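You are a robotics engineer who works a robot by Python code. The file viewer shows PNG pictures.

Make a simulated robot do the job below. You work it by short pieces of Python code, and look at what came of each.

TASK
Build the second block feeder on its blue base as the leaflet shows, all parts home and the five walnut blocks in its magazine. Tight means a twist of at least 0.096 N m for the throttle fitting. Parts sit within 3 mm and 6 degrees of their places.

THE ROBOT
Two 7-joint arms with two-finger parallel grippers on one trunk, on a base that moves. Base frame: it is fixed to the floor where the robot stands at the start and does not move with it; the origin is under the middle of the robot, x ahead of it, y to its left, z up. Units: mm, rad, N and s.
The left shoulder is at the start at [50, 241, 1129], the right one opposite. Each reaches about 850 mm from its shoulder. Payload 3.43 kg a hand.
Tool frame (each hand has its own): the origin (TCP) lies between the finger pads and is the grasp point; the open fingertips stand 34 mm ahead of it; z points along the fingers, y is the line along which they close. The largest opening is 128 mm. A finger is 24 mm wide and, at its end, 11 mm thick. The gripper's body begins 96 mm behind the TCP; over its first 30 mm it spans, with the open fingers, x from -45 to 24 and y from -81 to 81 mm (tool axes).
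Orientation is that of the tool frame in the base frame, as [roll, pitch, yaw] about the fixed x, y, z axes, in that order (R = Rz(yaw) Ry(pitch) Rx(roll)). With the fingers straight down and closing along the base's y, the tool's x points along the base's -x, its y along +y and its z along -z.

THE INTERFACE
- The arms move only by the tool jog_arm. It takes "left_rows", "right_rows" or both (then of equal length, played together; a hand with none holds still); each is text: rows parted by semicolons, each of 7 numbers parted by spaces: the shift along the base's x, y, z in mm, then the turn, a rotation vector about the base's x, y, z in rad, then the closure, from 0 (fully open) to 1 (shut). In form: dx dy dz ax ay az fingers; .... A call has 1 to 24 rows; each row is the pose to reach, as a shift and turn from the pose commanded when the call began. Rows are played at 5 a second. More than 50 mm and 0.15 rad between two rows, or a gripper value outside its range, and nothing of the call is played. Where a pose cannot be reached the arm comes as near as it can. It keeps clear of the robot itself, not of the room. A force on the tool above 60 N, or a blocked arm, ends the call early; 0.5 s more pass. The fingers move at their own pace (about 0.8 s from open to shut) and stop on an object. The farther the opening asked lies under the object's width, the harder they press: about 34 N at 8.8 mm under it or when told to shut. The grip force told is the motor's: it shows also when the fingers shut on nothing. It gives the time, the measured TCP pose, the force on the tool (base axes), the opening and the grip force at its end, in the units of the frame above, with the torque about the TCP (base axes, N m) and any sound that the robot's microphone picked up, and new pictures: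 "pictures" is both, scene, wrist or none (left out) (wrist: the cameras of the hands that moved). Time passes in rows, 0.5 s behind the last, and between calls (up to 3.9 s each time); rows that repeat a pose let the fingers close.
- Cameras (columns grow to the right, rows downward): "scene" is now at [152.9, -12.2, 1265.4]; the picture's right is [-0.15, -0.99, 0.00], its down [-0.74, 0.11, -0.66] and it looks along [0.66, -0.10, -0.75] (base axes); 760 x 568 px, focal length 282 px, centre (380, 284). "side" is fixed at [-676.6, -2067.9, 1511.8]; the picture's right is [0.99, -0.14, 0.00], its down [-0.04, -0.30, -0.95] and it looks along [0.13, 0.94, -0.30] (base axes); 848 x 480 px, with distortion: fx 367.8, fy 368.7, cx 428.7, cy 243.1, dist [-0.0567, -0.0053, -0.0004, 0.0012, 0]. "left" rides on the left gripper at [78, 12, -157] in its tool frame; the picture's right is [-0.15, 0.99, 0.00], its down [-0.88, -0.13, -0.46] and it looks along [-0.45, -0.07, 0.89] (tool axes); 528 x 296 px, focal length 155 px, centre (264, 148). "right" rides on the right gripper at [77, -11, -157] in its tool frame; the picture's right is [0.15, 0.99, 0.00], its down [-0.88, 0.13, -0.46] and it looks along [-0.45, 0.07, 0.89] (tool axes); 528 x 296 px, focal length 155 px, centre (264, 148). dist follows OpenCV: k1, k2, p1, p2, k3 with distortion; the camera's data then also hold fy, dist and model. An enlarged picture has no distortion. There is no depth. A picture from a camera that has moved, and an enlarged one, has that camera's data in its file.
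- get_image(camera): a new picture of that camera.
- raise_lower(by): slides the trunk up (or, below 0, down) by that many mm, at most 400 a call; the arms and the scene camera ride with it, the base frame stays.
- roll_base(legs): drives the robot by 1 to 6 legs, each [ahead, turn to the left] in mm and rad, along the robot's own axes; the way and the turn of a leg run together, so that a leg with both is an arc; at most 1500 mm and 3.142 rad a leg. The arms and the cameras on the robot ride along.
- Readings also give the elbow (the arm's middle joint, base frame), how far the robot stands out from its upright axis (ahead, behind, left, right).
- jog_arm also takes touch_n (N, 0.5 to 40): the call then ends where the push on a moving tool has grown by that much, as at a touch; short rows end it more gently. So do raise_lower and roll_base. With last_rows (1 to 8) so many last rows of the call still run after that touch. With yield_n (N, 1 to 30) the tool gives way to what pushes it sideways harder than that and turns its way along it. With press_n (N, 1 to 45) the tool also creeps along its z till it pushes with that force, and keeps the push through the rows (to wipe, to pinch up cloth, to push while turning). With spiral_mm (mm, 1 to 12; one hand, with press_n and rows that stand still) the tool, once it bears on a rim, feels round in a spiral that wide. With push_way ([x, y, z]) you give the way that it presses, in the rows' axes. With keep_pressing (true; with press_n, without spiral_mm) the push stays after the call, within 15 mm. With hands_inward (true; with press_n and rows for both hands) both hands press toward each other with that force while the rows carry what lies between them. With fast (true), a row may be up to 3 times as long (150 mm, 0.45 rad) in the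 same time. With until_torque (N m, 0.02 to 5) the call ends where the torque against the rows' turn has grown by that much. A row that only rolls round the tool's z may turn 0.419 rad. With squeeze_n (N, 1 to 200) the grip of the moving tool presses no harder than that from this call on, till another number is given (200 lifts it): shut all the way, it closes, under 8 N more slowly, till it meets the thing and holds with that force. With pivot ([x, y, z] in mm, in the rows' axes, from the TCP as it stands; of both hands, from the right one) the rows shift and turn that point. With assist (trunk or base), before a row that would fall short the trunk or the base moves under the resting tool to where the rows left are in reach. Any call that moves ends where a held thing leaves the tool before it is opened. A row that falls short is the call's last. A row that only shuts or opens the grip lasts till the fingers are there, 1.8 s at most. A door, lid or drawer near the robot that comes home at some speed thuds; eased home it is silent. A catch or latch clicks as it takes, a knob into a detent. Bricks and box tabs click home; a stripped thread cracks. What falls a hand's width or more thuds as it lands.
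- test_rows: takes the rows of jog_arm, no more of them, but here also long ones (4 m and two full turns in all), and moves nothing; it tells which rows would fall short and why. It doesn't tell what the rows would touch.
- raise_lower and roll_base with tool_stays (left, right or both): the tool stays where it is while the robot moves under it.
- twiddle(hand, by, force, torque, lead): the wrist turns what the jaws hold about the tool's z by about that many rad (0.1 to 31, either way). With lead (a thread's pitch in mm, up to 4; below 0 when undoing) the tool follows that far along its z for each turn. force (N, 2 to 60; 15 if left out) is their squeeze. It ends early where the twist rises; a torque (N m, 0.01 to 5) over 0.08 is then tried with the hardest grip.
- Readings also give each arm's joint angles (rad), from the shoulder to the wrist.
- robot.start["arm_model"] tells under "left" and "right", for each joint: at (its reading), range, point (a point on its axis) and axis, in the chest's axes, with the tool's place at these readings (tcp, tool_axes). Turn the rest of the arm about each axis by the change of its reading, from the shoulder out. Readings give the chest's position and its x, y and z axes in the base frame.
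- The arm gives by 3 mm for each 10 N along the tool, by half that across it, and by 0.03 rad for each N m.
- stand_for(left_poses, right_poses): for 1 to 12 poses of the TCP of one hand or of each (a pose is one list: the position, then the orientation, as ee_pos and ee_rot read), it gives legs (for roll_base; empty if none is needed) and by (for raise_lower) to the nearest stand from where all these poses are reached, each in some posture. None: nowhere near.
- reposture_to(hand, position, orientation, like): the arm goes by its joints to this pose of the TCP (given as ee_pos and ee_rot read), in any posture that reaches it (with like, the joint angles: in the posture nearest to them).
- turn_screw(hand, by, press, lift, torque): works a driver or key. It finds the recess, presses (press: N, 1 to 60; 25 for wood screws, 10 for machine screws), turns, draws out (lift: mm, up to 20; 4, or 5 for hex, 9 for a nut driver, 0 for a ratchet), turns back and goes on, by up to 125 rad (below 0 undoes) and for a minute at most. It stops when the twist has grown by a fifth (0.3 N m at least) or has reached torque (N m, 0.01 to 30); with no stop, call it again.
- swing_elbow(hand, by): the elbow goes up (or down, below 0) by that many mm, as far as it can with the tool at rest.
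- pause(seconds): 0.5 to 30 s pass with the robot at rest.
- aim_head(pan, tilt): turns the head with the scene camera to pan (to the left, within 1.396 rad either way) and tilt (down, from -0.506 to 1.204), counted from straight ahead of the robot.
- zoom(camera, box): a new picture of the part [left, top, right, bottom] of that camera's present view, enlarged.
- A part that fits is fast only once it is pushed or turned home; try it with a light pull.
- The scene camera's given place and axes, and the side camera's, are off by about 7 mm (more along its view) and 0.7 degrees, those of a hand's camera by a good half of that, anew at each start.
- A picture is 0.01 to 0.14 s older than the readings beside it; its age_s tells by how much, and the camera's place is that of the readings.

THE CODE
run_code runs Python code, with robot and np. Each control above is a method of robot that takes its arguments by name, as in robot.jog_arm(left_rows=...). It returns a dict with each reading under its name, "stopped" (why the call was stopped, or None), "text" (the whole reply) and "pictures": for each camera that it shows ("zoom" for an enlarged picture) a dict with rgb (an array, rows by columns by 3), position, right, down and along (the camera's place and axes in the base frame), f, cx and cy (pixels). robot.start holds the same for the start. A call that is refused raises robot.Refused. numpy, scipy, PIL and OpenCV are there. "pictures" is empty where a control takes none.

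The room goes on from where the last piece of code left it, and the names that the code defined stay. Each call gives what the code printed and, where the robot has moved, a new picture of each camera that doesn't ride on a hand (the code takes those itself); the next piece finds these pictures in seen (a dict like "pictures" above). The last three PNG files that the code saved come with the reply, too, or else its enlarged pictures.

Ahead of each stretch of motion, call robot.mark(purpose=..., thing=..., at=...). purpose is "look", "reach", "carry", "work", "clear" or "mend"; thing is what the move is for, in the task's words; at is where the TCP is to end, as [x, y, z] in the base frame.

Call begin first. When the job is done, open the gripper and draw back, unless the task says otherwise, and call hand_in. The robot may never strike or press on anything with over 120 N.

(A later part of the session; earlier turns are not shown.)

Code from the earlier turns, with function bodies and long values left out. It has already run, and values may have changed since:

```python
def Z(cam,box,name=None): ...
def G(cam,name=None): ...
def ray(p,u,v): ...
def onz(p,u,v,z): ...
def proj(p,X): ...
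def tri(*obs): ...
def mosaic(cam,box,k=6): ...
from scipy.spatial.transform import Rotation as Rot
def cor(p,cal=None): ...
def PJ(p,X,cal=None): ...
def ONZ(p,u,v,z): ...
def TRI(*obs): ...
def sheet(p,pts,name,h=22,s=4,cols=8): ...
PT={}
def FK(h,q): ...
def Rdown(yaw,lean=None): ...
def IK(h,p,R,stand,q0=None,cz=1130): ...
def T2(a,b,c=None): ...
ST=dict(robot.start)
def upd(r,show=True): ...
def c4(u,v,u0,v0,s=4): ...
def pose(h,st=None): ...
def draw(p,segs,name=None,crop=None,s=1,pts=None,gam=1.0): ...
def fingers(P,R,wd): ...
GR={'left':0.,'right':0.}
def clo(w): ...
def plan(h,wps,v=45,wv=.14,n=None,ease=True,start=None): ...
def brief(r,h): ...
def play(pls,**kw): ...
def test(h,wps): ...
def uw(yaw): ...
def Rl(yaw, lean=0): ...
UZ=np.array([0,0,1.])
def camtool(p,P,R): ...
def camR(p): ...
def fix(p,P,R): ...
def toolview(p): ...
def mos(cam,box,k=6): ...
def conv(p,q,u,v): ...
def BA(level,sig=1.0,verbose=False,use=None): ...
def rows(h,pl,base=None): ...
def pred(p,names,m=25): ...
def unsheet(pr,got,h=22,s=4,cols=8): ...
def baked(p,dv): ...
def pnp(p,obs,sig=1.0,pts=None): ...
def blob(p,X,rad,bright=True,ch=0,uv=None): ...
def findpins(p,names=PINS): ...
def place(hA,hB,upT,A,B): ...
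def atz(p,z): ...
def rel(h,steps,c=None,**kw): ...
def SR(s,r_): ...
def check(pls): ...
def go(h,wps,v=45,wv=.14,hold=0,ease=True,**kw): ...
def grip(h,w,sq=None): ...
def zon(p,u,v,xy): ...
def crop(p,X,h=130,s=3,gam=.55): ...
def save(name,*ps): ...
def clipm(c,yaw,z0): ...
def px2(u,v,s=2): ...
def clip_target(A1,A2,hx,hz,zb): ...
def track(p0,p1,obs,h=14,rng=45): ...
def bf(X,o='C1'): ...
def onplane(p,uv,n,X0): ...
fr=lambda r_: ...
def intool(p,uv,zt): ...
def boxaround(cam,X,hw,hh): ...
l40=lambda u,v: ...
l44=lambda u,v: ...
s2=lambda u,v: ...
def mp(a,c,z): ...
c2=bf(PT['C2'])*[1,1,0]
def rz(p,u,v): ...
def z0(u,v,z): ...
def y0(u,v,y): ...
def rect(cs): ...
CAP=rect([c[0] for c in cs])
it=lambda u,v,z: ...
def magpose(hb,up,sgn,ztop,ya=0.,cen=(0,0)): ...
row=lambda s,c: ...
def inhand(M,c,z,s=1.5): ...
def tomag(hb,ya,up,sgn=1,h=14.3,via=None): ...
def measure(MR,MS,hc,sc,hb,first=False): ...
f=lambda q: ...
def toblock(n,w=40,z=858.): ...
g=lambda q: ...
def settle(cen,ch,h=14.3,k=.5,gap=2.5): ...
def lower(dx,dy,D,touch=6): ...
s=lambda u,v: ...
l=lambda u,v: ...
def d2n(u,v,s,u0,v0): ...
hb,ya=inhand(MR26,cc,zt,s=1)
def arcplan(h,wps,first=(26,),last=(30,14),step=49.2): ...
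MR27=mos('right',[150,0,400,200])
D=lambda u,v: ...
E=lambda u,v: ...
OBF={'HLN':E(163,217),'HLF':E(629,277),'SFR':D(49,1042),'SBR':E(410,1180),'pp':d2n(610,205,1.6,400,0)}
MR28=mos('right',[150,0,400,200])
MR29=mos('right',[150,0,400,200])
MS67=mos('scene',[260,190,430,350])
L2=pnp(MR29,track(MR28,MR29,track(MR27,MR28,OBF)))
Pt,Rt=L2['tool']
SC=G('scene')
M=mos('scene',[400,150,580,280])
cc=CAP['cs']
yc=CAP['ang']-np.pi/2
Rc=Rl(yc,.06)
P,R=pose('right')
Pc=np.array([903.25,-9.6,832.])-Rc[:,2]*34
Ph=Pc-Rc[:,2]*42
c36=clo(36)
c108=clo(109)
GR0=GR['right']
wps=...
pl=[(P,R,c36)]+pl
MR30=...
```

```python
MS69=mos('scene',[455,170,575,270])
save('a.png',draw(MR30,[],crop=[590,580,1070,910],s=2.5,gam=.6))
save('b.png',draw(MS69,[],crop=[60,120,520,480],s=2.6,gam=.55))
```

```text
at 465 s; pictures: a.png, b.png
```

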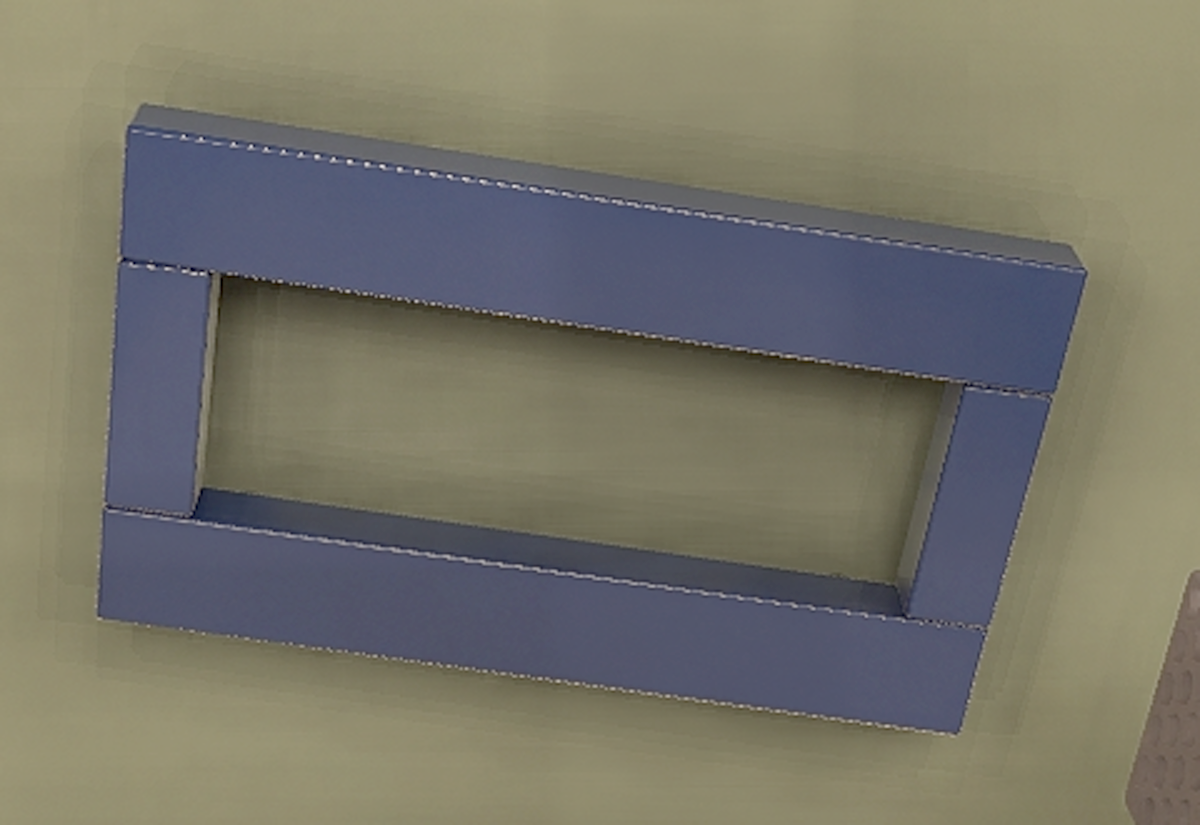

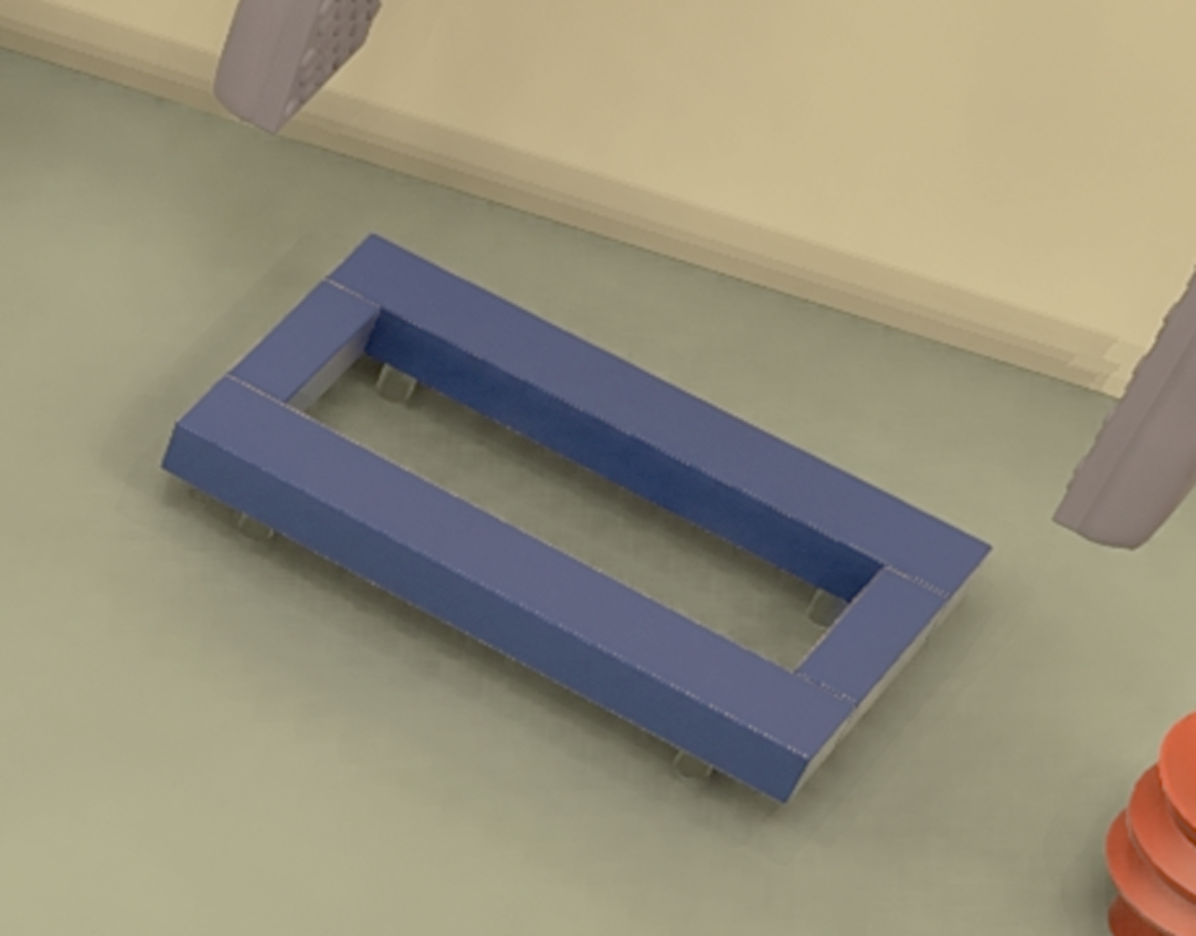

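```python
A=lambda u,v:d2n(u,v,2.5,590,580);B=lambda u,v:d2n(u,v,2.6,60,120)
hq=[(127,127),(1087,270),(959,735),(97,617)];sq=[(809,757),(177,424),(373,234),(992,547)]
X=[TRI((MR30,*A(*a)),(MS69,*B(*b))) for a,b in zip(hq,sq)]
for x in X: print(x)
print(rect([x[0] for x in X]))
for z in (836,838,840): 
    q=rect([ONZ(MR30,*A(*a),z) for a in hq]);print(z,q['c'],q['ang'],q['L'],q['W'])
print('under',zon(MS69,*B(785,803),X[0][0]),zon(MS69,*B(161,467),X[1][0]))
q=rect([x[0] for x in X]);u=np.array([np.cos(q['ang']),np.sin(q['ang']),0]);w=np.array([u[1],-u[0],0])
for (a,c),px in [((34.2,19.4),(396,388)),((-34.2,19.4),(826,612)),((34.2,-19.4),(256,526)),((-34.2,-19.4),(692,766))]:
    xy=q['c']+a*u+c*w;Y=zon(MS69,*B(*px),xy);print('pin',(Y-q['c'])@u,(Y-q['c'])@w,Y[2])
```

```text
(array([863.19, -47.95, 838.38]), [0.2, 0.2])
(array([888.04,  43.94, 837.71]), [0.1, 0.1])
(array([939.98,  30.03, 837.69]), [0.0, 0.0])
(array([914.98, -62.03, 837.73]), [0.2, 0.2])
{'c': array([901.55,  -9.  , 837.88]), 'ang': np.float64(1.306086180072485), 'L': np.float64(95.28897989053398), 'W': np.float64(53.718145640700534), 'cs': array([[863.19, -47.95, 838.38],
       [888.04,  43.94, 837.71],
       [939.98,  30.03, 837.69],
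       [914.98, -62.03, 837.73]])}
836 [902.31  -9.23 836.  ] 1.308163022926242 96.21883529292782 54.025674409399564
838 [901.48  -9.16 838.  ] 1.3081630229262422 95.37048628706478 53.54933703702583
840 [900.65  -9.09 840.  ] 1.3081630229262422 94.52213728120174 53.072999664652095
under [863.19 -47.98 829.7 ] [888.04  44.03 829.78]
pin 33.96864205103064 19.462629921461584 821.8341198917963
pin -33.74684458768788 19.334894593975257 821.7743993052127
pin 34.17193308961274 -19.391793044168946 821.8836053603475
pin -33.82298749717516 -19.45836147809015 821.1952728288834
at 465 s; pictures: none, as the robot has not moved
```

```python
CAP2=rect([x[0] for x in X]);yc=1.3072-np.pi/2;Rc=Rl(yc,.06)
Pc=np.array([901.5,-9.1,832.3])-Rc[:,2]*34
robot.mark(purpose='reach',thing='cap',at=list(np.round(Pc,1)))
r=go('right',[(Pc,Rc,None)],v=22)
MR31=mos('right',[130,0,420,220]);MS70=mos('scene',[455,170,575,270])
P,R=pose('right');print('tips',P+R[:,2]*34)
q=CAP2['cs']
save('a.png',draw(MR31,[(q[i],q[(i+1)%4]) for i in range(4)],crop=[380,600,1250,1050],s=1.5,gam=.7))
save('b.png',draw(MS70,[],crop=[60,120,600,480],s=2.2,gam=.55))
```

```text
t=466.3 right pos [898.1  -7.3 866.4] rot [3.141, 0.062, 2.88] F [0.3, -0.9, -0.2] T [-0.01, 0.01, -0.03] w 108.2 g 0.0 q [1.485, 0.585, -1.529, 1.152, -1.693, 1.518, -1.848] elbow [710.4, -250.3, 1113.8] chest [252.1, -39.9, 1134.7] stopped: None
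   >> right joints allow a turn about the tool's z of: [4.887, -1.047]
   err [-1.43  1.27  0.16] [ 0.05 -2.08  2.04] rows 4
tips [900.14  -7.83 832.47]
at 466 s; pictures: scene, side, a.png, b.png
```

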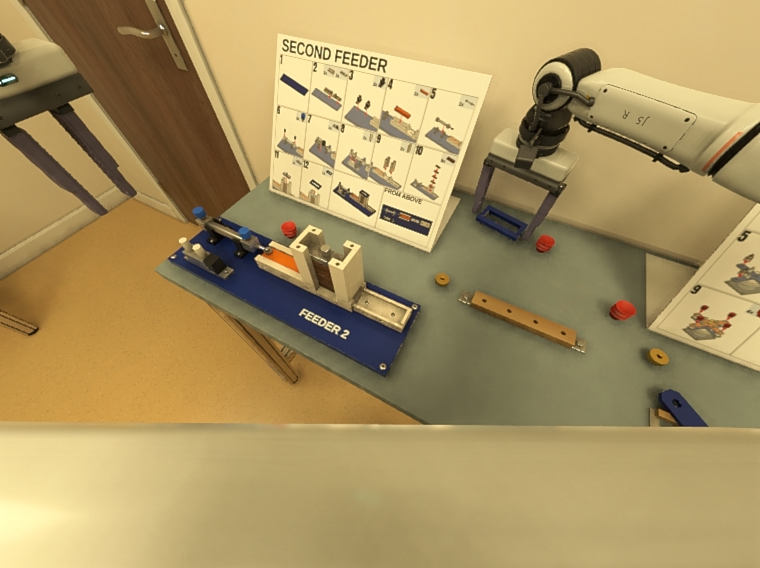

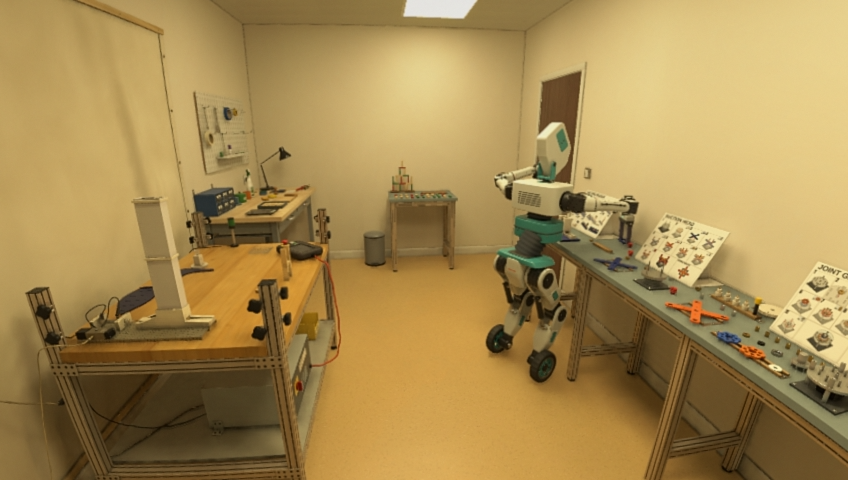

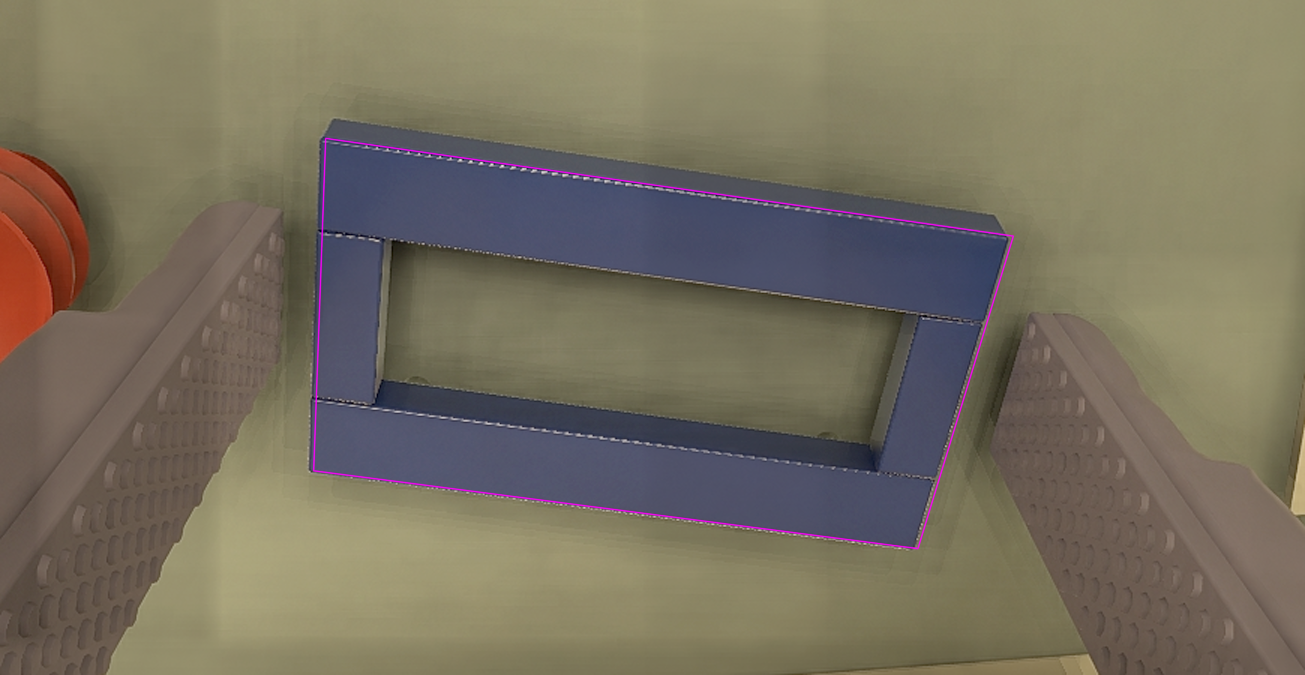

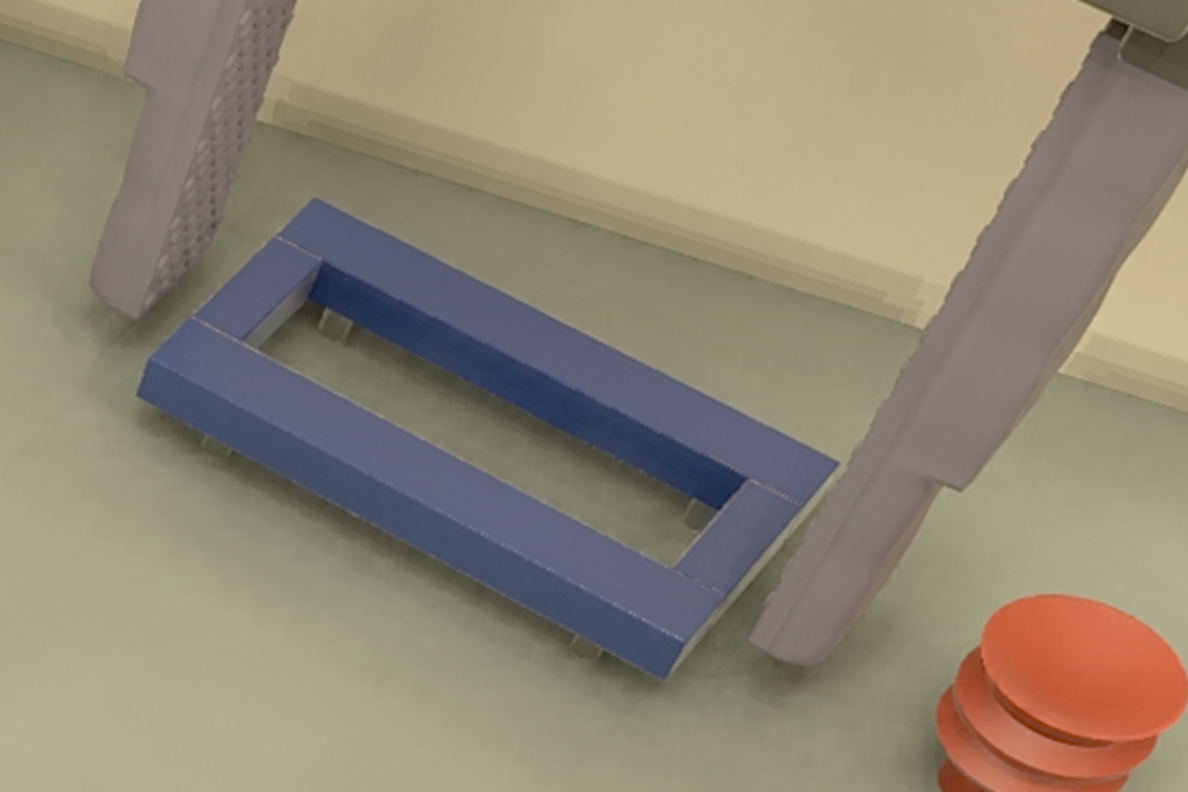

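```python
r=rel('right',[(.9,-.9,-1.1),(.9,-.9,-1.1),(.9,-.9,-1.1)],c=clo(78))
MR32=mos('right',[130,0,420,220]);MS71=mos('scene',[455,170,575,270])
P,R=pose('right');print('tips',P+R[:,2]*34)
save('a.png',draw(MR32,[],crop=[500,630,1150,1020],s=2,gam=.7))
save('b.png',draw(MS71,[],crop=[60,120,520,480],s=2.6,gam=.55))
```

```text
t=467.0 right pos [899.1  -7.8 865. ] rot [-3.141, 0.062, 2.88] F [0.7, -1.2, 1.9] T [0.01, 0.04, 0.0] w 94.7 g 33.5 q [1.485, 0.583, -1.529, 1.143, -1.693, 1.518, -1.855] elbow [711.1, -247.8, 1114.7] chest [252.0, -39.9, 1134.7] stopped: None
   >> right joints allow a turn about the tool's z of: [4.887, -1.047]
tips [901.13  -8.36 831.07]
at 467 s; pictures: scene, side, a.png, b.png
```

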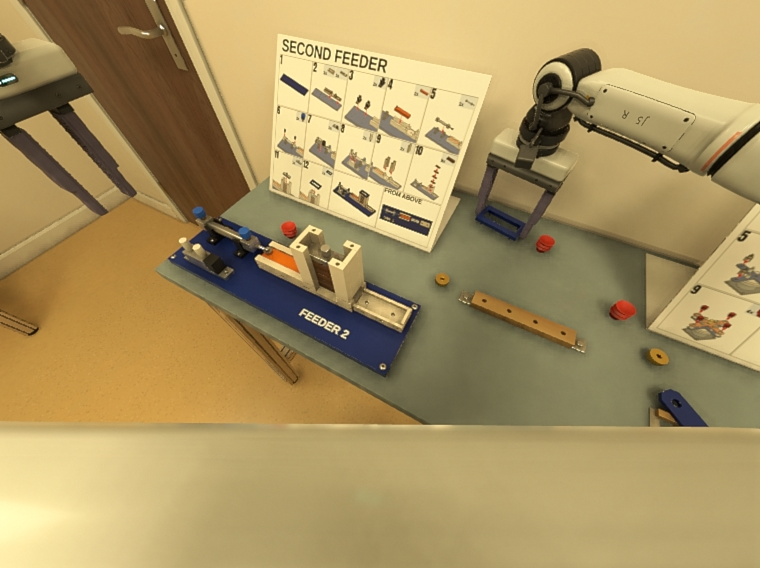

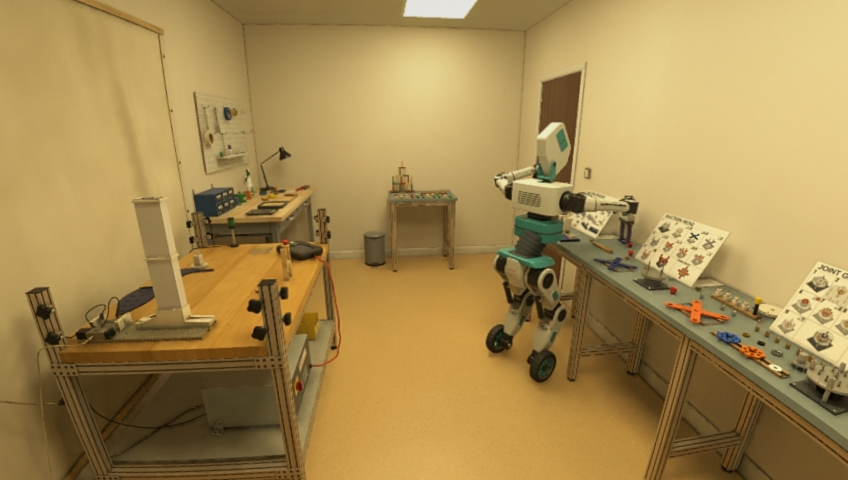

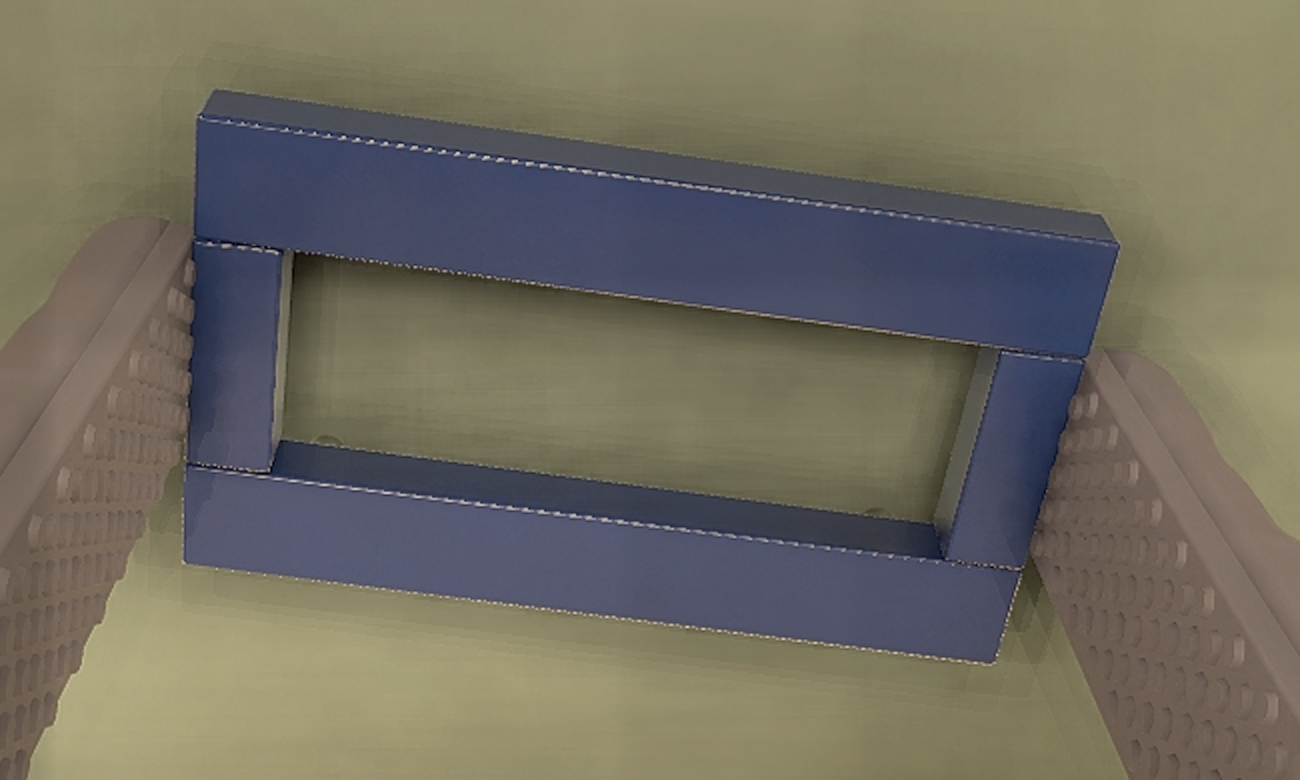

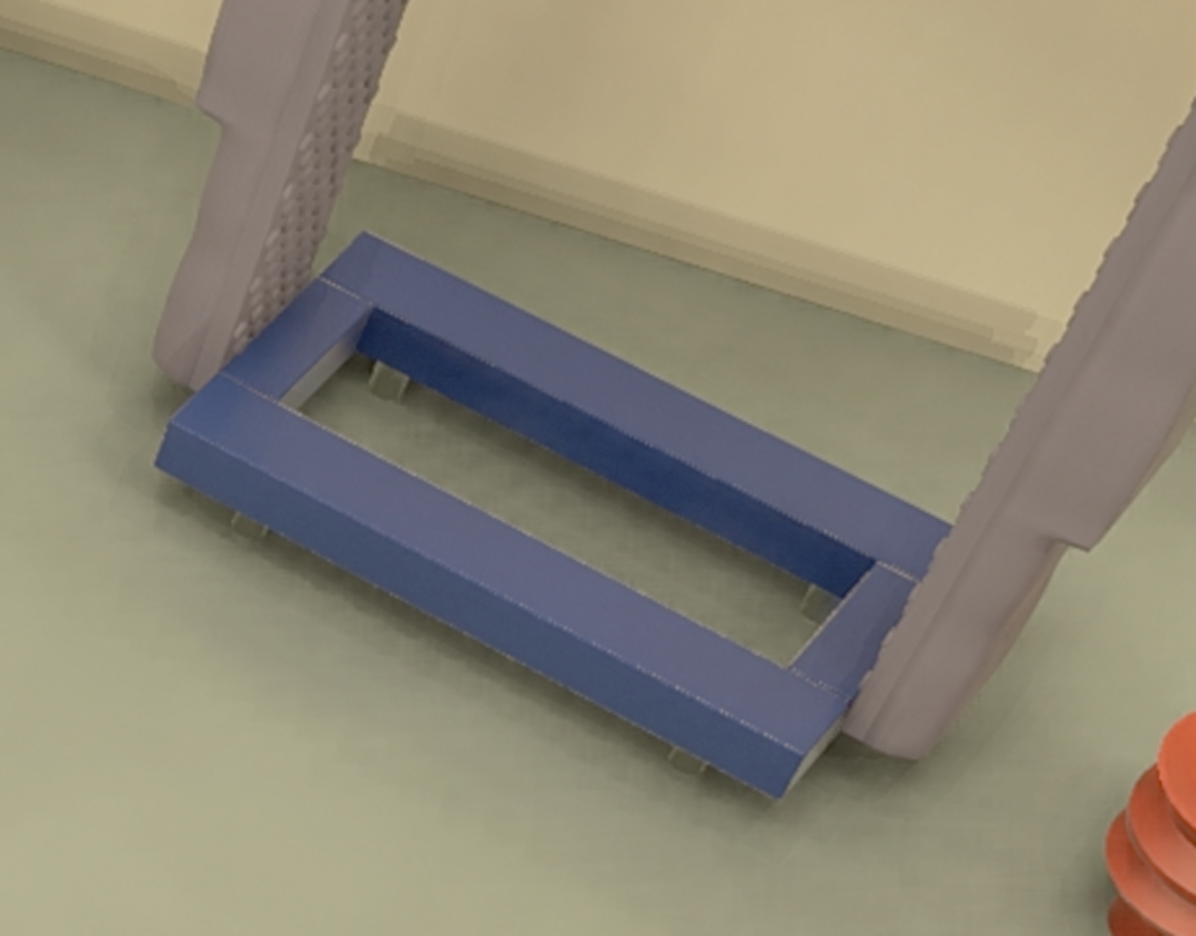

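```python
A2=lambda u,v:d2n(u,v,2,500,630)
HQ=[A2(*q) for q in [(198,114),(1119,244),(995,664),(183,564)]]
P,R=pose('right');W4=[ONZ(MR32,*a,837.8) for a in HQ];print(rect(W4))
H4=np.array([R.T@(x-P) for x in W4]);print(H4)
hcap=H4.mean(0);upC=R.T@UZ
hL=(H4[1]+H4[2])/2;hR=(H4[0]+H4[3])/2
holes=np.array([PT[k] for k in ['HLF','HLN','HRF','HRN']]);HC=holes.mean(0);print(bf(HC)-c2)
def cappose(ztop):
    return place(hL,hR,upC,mp(-.2+47.6,.06,ztop),mp(-.2-47.6,.06,ztop))
Pk,Rk=cappose(951.2+7+18);print(Pk,Rot.from_matrix(Rk@R.T).as_rotvec())
wps=[(P+[-1,0,28],None,None),(np.array([850,-10,945.]),None,None),(np.array([730,30,1000.]),None,None),(Pk+[30,-75,18],Rk,None),(Pk+[2,-10,9],Rk,None),(Pk,Rk,None)]
pl=arcplan('right',wps,first=(24,36),last=(28,13),step=44);print(len(pl));print(np.array([p[0] for p in pl]))
check({'right':pl})
robot.mark(purpose='carry',thing='cap',at=list(np.round(Pk-[0,0,17],1)))
r=play({'right':pl})
MR33=mos('right',[130,0,420,220]);MS72=mos('scene',[260,190,430,350])
save('a.png',draw(MR33,[],crop=[200,300,1500,1100],s=1.1,gam=.7,pts=[PT[k] for k in ['HLF','HLN','HRF','HRN','pp','T1','T2','SBR','SFR']]))
save('b.png',draw(MS72,[],s=1.4,gam=.8))
```

```text
{'c': array([901.16,  -8.34, 837.8 ]), 'ang': np.float64(1.3121652486709676), 'L': np.float64(94.95333695859675), 'W': np.float64(53.483361544824135), 'cs': array([[863.12, -47.37, 837.8 ],
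       [887.45,  44.19, 837.8 ],
       [939.15,  30.92, 837.8 ],
       [914.92, -61.1 , 837.8 ]])}
[[ 26.16 -47.52  25.66]
 [ 26.34  47.22  25.59]
 [-26.93  47.78  28.9 ]
 [-27.32 -47.38  28.98]]
[ -0.2    0.06 951.25]
[ 587.24  216.88 1003.4 ] [0.   0.   0.24]
13
[[ 898.36   -7.8   888.99]
 [ 882.27   -8.78  919.97]
 [ 848.25   -9.98  946.23]
 [ 811.75   -3.85  967.95]
 [ 774.51    9.19  985.01]
 [ 737.25   26.29  998.01]
 [ 701.49   48.26 1007.18]
 [ 669.55   76.14 1014.39]
 [ 641.05  107.95 1019.43]
 [ 616.47  143.16 1021.4 ]
 [ 597.64  181.64 1018.09]
 [ 589.08  207.56 1012.14]
 [ 587.24  216.88 1003.4 ]]
t=470.0 right pos [ 586.   216.4 1004.6] rot [3.135, 0.058, 3.121] F [0.2, 0.6, -0.2] T [0.01, -0.02, 0.04] w 94.7 g 34.4 q [1.773, -0.035, -1.47, 1.41, -1.44, 1.71, -1.196] elbow [660.6, -71.6, 1203.5] chest [252.2, -39.8, 1135.0] stopped: None
   >> right joints allow a turn about the tool's z of: [4.538, -1.745]
   err [-1.24 -0.48  1.2 ] [7.25 3.85 0.14] rows 13
at 470 s; pictures: scene, side, a.png, b.png
```

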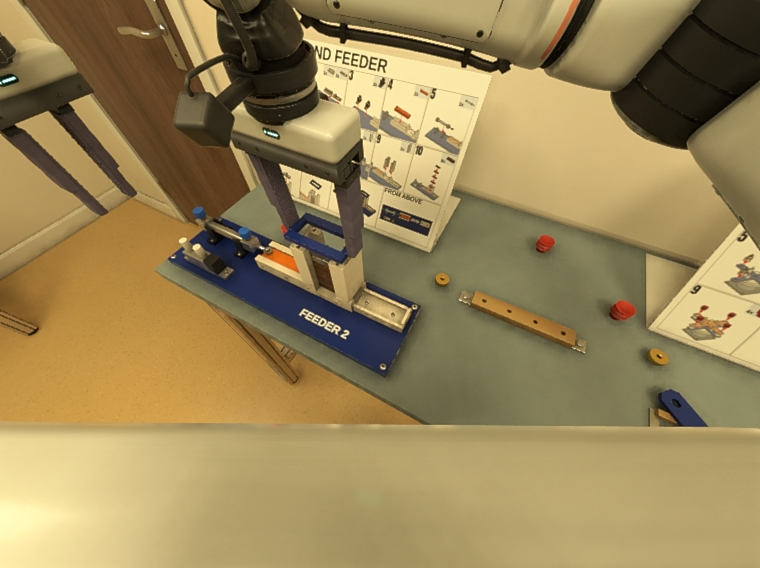

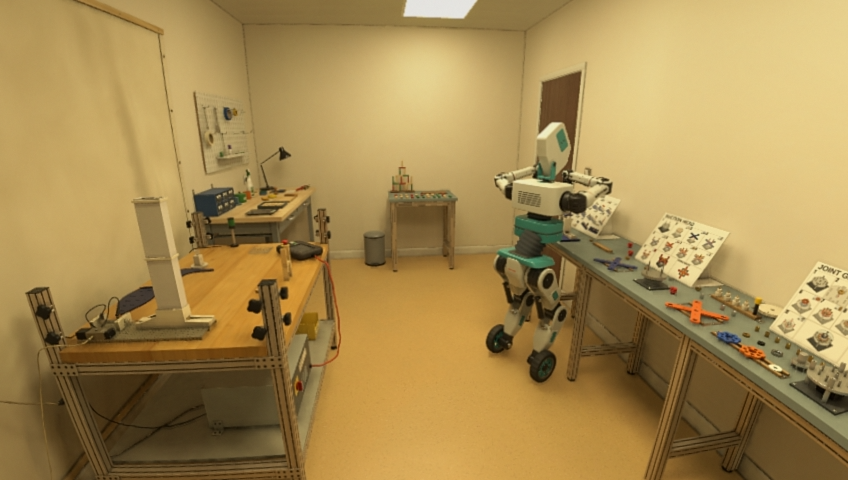

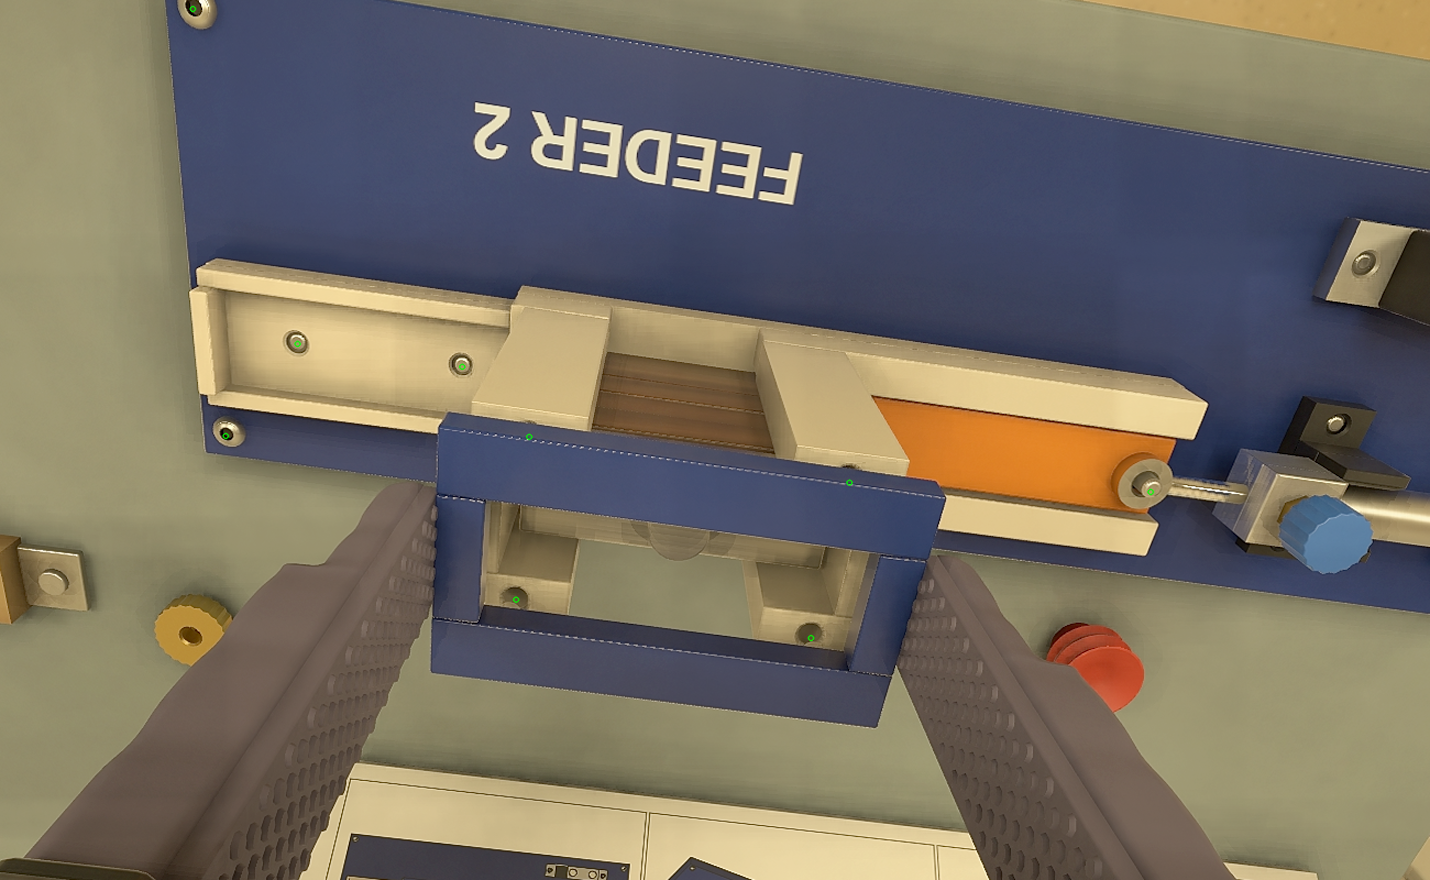

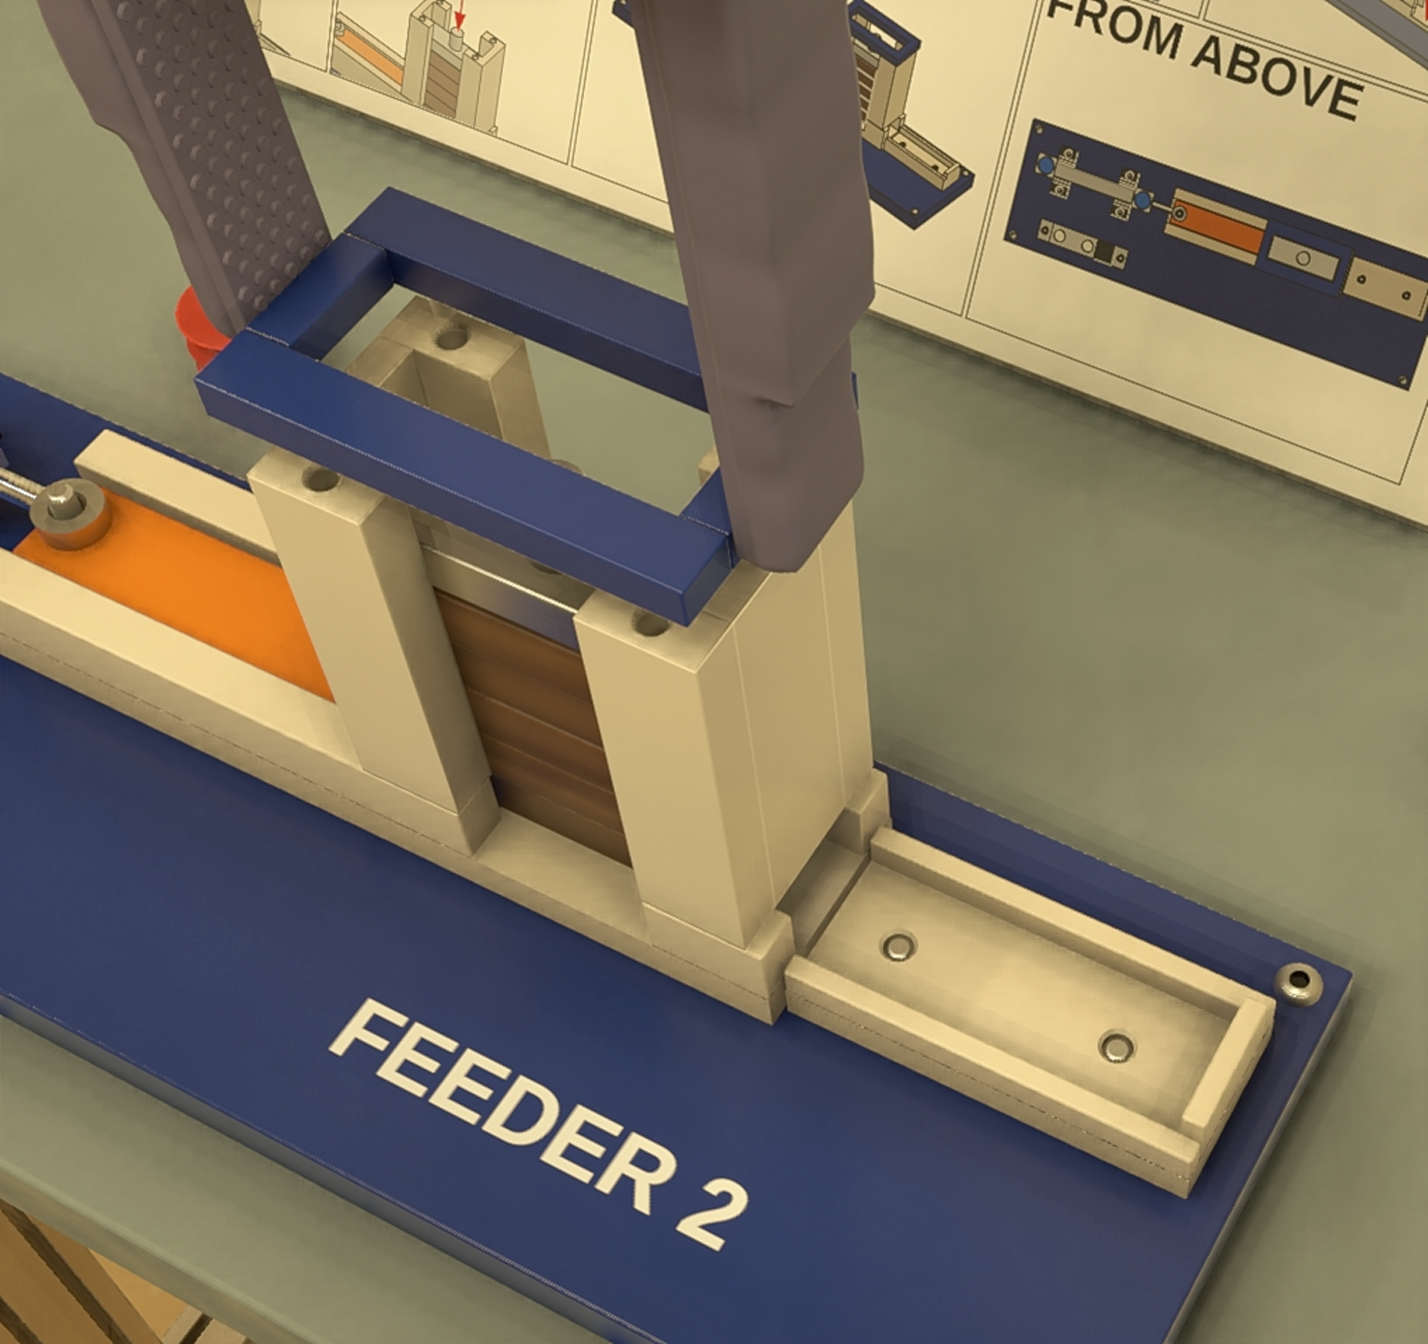

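```python
save('a.png',draw(MR33,[],crop=[570,640,1090,980],s=2.7,gam=.6))
save('b.png',draw(MS72,[],crop=[120,110,640,510],s=2.7,gam=.6))
```

```text
at 470 s; pictures: a.png, b.png
```

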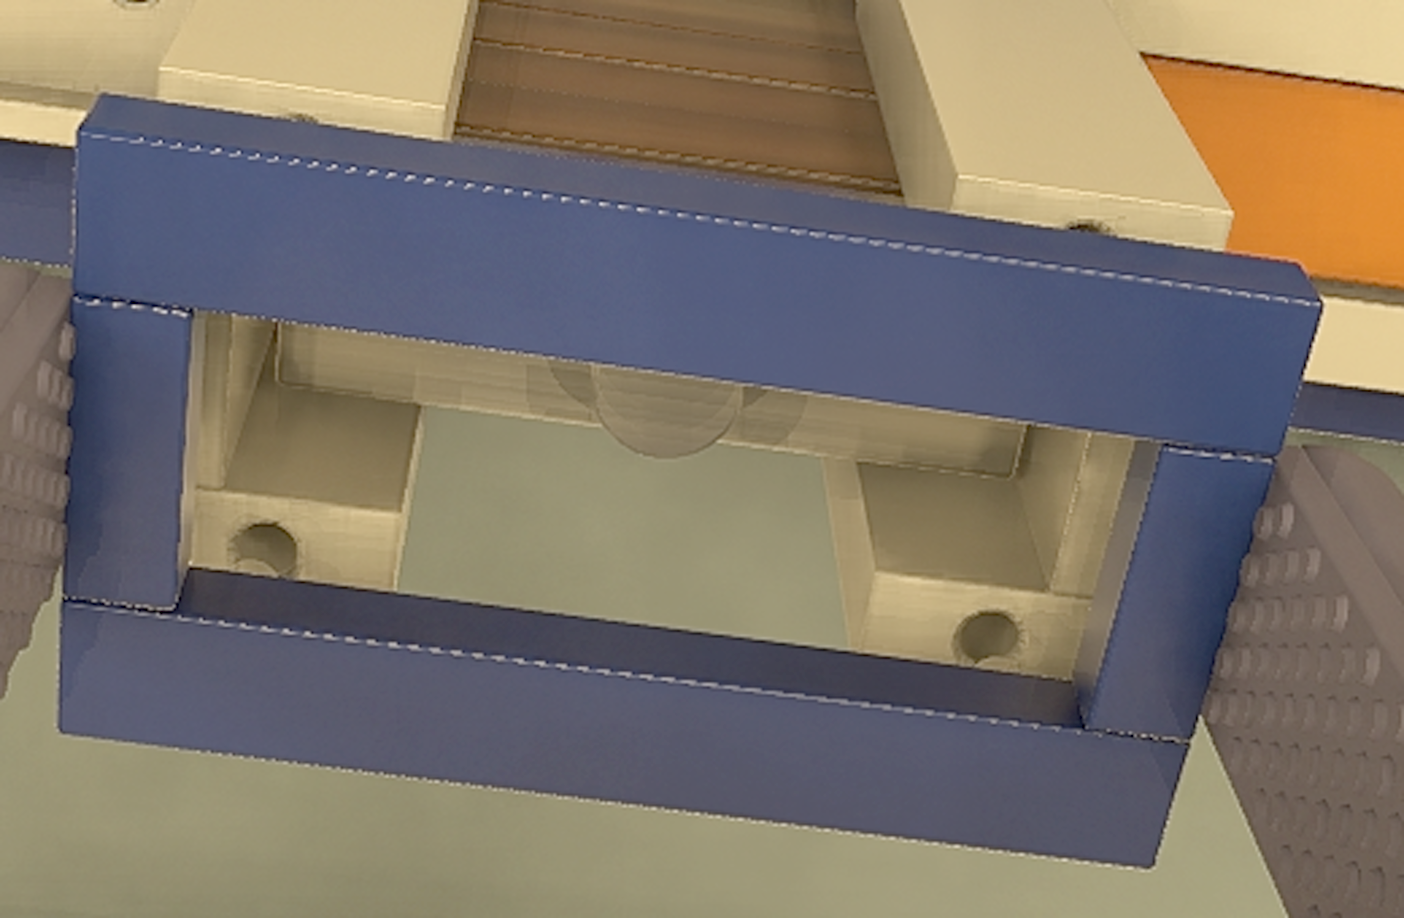

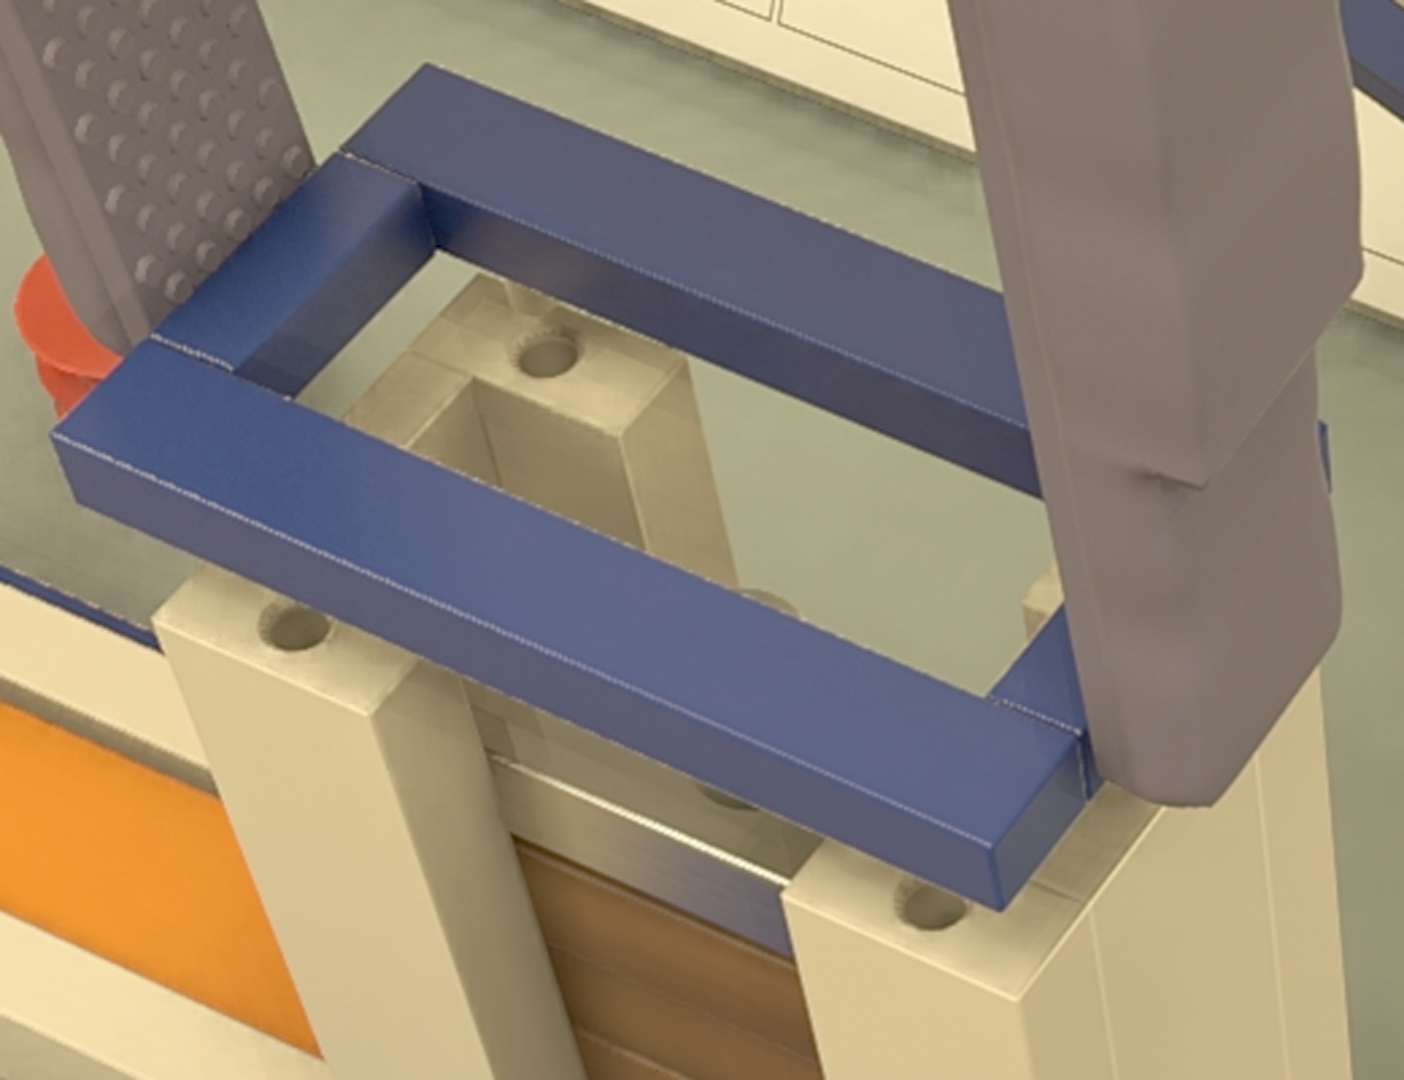

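```python
A3=lambda u,v:d2n(u,v,2.7,570,640);B3=lambda u,v:d2n(u,v,2.7,120,110);A4=lambda u,v:d2n(u,v,1.1,200,300)
OBC={'HRF':A3(264,547),'HLF':A3(987,635),'T1':A4(461.5,364),'T2':A4(296.5,341.5),'SBR':A4(227,434.5),'SFR':A4(194,6.5),'pp':A4(1151,488)}
OBS2={'HLN':B3(296,624),'HLF':B3(548,351),'HRN':B3(933,903),'T1':px2(899,947,1.4),'T2':px2(1116.5,1047.5,1.4),'SBR':px2(1299,978,1.4),'pp':px2(61,492,1.4)}
L=pnp(MR33,OBC);S=pnp(MS72,OBS2)
T=lambda a,b:TRI((L,*A3(*a)),(S,*B3(*b)))
res={}
for n,a,b in [('capNR',(77,131),(993,845)),('capNL',(1323,302),(51,433)),('capFL',(1153,868),(427,62)),('capFR',(58,733),(1327,422)),('colNR',(159,68),(1018,999)),('colNRi',(445,105),(782,894)),('colNLi',(958,175),(369,713)),('colNL',(1233,212),(154,616)),('HLF',(987,635),(548,351)),('colFLi',(873,571),(619,434)),('mouthFL',(1050,591),(473,379))]:
    x,e=T(a,b);res[n]=bf(x)-c2;print(n,res[n],e)
cen=np.mean([res[k] for k in ['capNR','capNL','capFL','capFR']],0);Pt,Rt=L['tool'];ch=bf(Pt+Rt@hcap)-c2
print(cen,ch,Rot.from_matrix(Rk@Rt.T).as_rotvec()*1000)
print([A3(*a) for a in [(77,131),(1323,302),(1153,868),(58,733)]],HQ)
```

```text
pnp right dv [ 0.53  0.88 -0.31] [ 0.12 -1.61  0.42] res {'HRF': [0.8, -0.9], 'HLF': [0.8, 1.3], 'T1': [0.3, 0.1], 'T2': [0.9, -0.2], 'SBR': [-1.0, -1.0], 'SFR': [-1.2, 0.3], 'pp': [-1.0, 0.5]}
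pnp scene dv [ 0.51  0.55 -0.31] [0.21 0.25 0.16] res {'HLN': [0.5, -0.5], 'HLF': [0.0, 0.6], 'HRN': [-0.4, 0.8], 'T1': [-0.0, 0.1], 'T2': [0.3, 0.6], 'SBR': [0.2, -0.8], 'pp': [-0.4, -0.7]}
capNR [-48.67 -26.91 975.71] [0.0, 0.0]
capNL [ 47.49 -26.61 975.76] [0.1, 0.1]
capFL [ 47.7   27.58 975.05] [0.1, 0.1]
capFR [-48.74  26.64 975.56] [0.2, 0.2]
colNR [-46.45 -24.59 951.2 ] [0.0, 0.0]
colNRi [-22.39 -24.76 951.44] [0.1, 0.1]
colNLi [ 21.79 -24.78 951.29] [0.0, 0.0]
colNL [ 45.86 -24.82 951.51] [0.1, 0.1]
HLF [ 33.56  18.98 952.08] [0.2, 0.2]
colFLi [ 21.76  13.84 951.54] [0.0, 0.0]
mouthFL [ 38.88  14.1  950.46] [0.1, 0.1]
[ -0.56   0.18 975.52] [ -0.72  -1.04 978.04] [-5.27 -5.89  1.71]
[(598.2037037037037, 688.2037037037037), (1059.6851851851852, 751.5370370370371), (996.7222222222222, 961.1666666666666), (591.1666666666666, 911.1666666666666)] [(598.75, 686.75), (1059.25, 751.75), (997.25, 961.75), (591.25, 911.75)]
at 470 s; pictures: none, as the robot has not moved
```

```python
z0=pose('right')[0][2]
r=rel('right',[(0,0,-z,-.002,-.001,0) for z in (2,4.5,7,9.5,12,14.5,17,19.5)],touch_n=7)
print('went',z0-pose('right')[0][2])
MR34=mos('right',[130,0,420,220]);MS73=mos('scene',[260,190,430,350])
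save('a.png',draw(MR34,[],crop=[570,640,1090,980],s=2.4,gam=.6))
save('b.png',draw(MS73,[],crop=[120,130,660,550],s=2.4,gam=.6))
```

```text
t=472.2 right pos [587.4 217.  989.1] rot [3.14, 0.06, 3.123] F [-0.7, -0.5, 1.9] T [0.04, 0.06, 0.05] w 94.7 g 34.0 q [1.751, -0.037, -1.492, 1.415, -1.457, 1.691, -1.196] elbow [658.9, -68.8, 1193.5] chest [251.9, -39.9, 1134.9] stopped: stopped in row 8 (right hand): the force on the tool changed by as much as was asked; the commanded pose now lies on the row's line, as far along as the tool got
   >> right joints allow a turn about the tool's z of: [4.189, -1.745] | stopped in row 8 (right hand): the force on the tool changed by as much as was asked; the commanded pose now lies on the row's line, as far along as the tool got
went 15.5
at 472 s; pictures: scene, side, a.png, b.png
```

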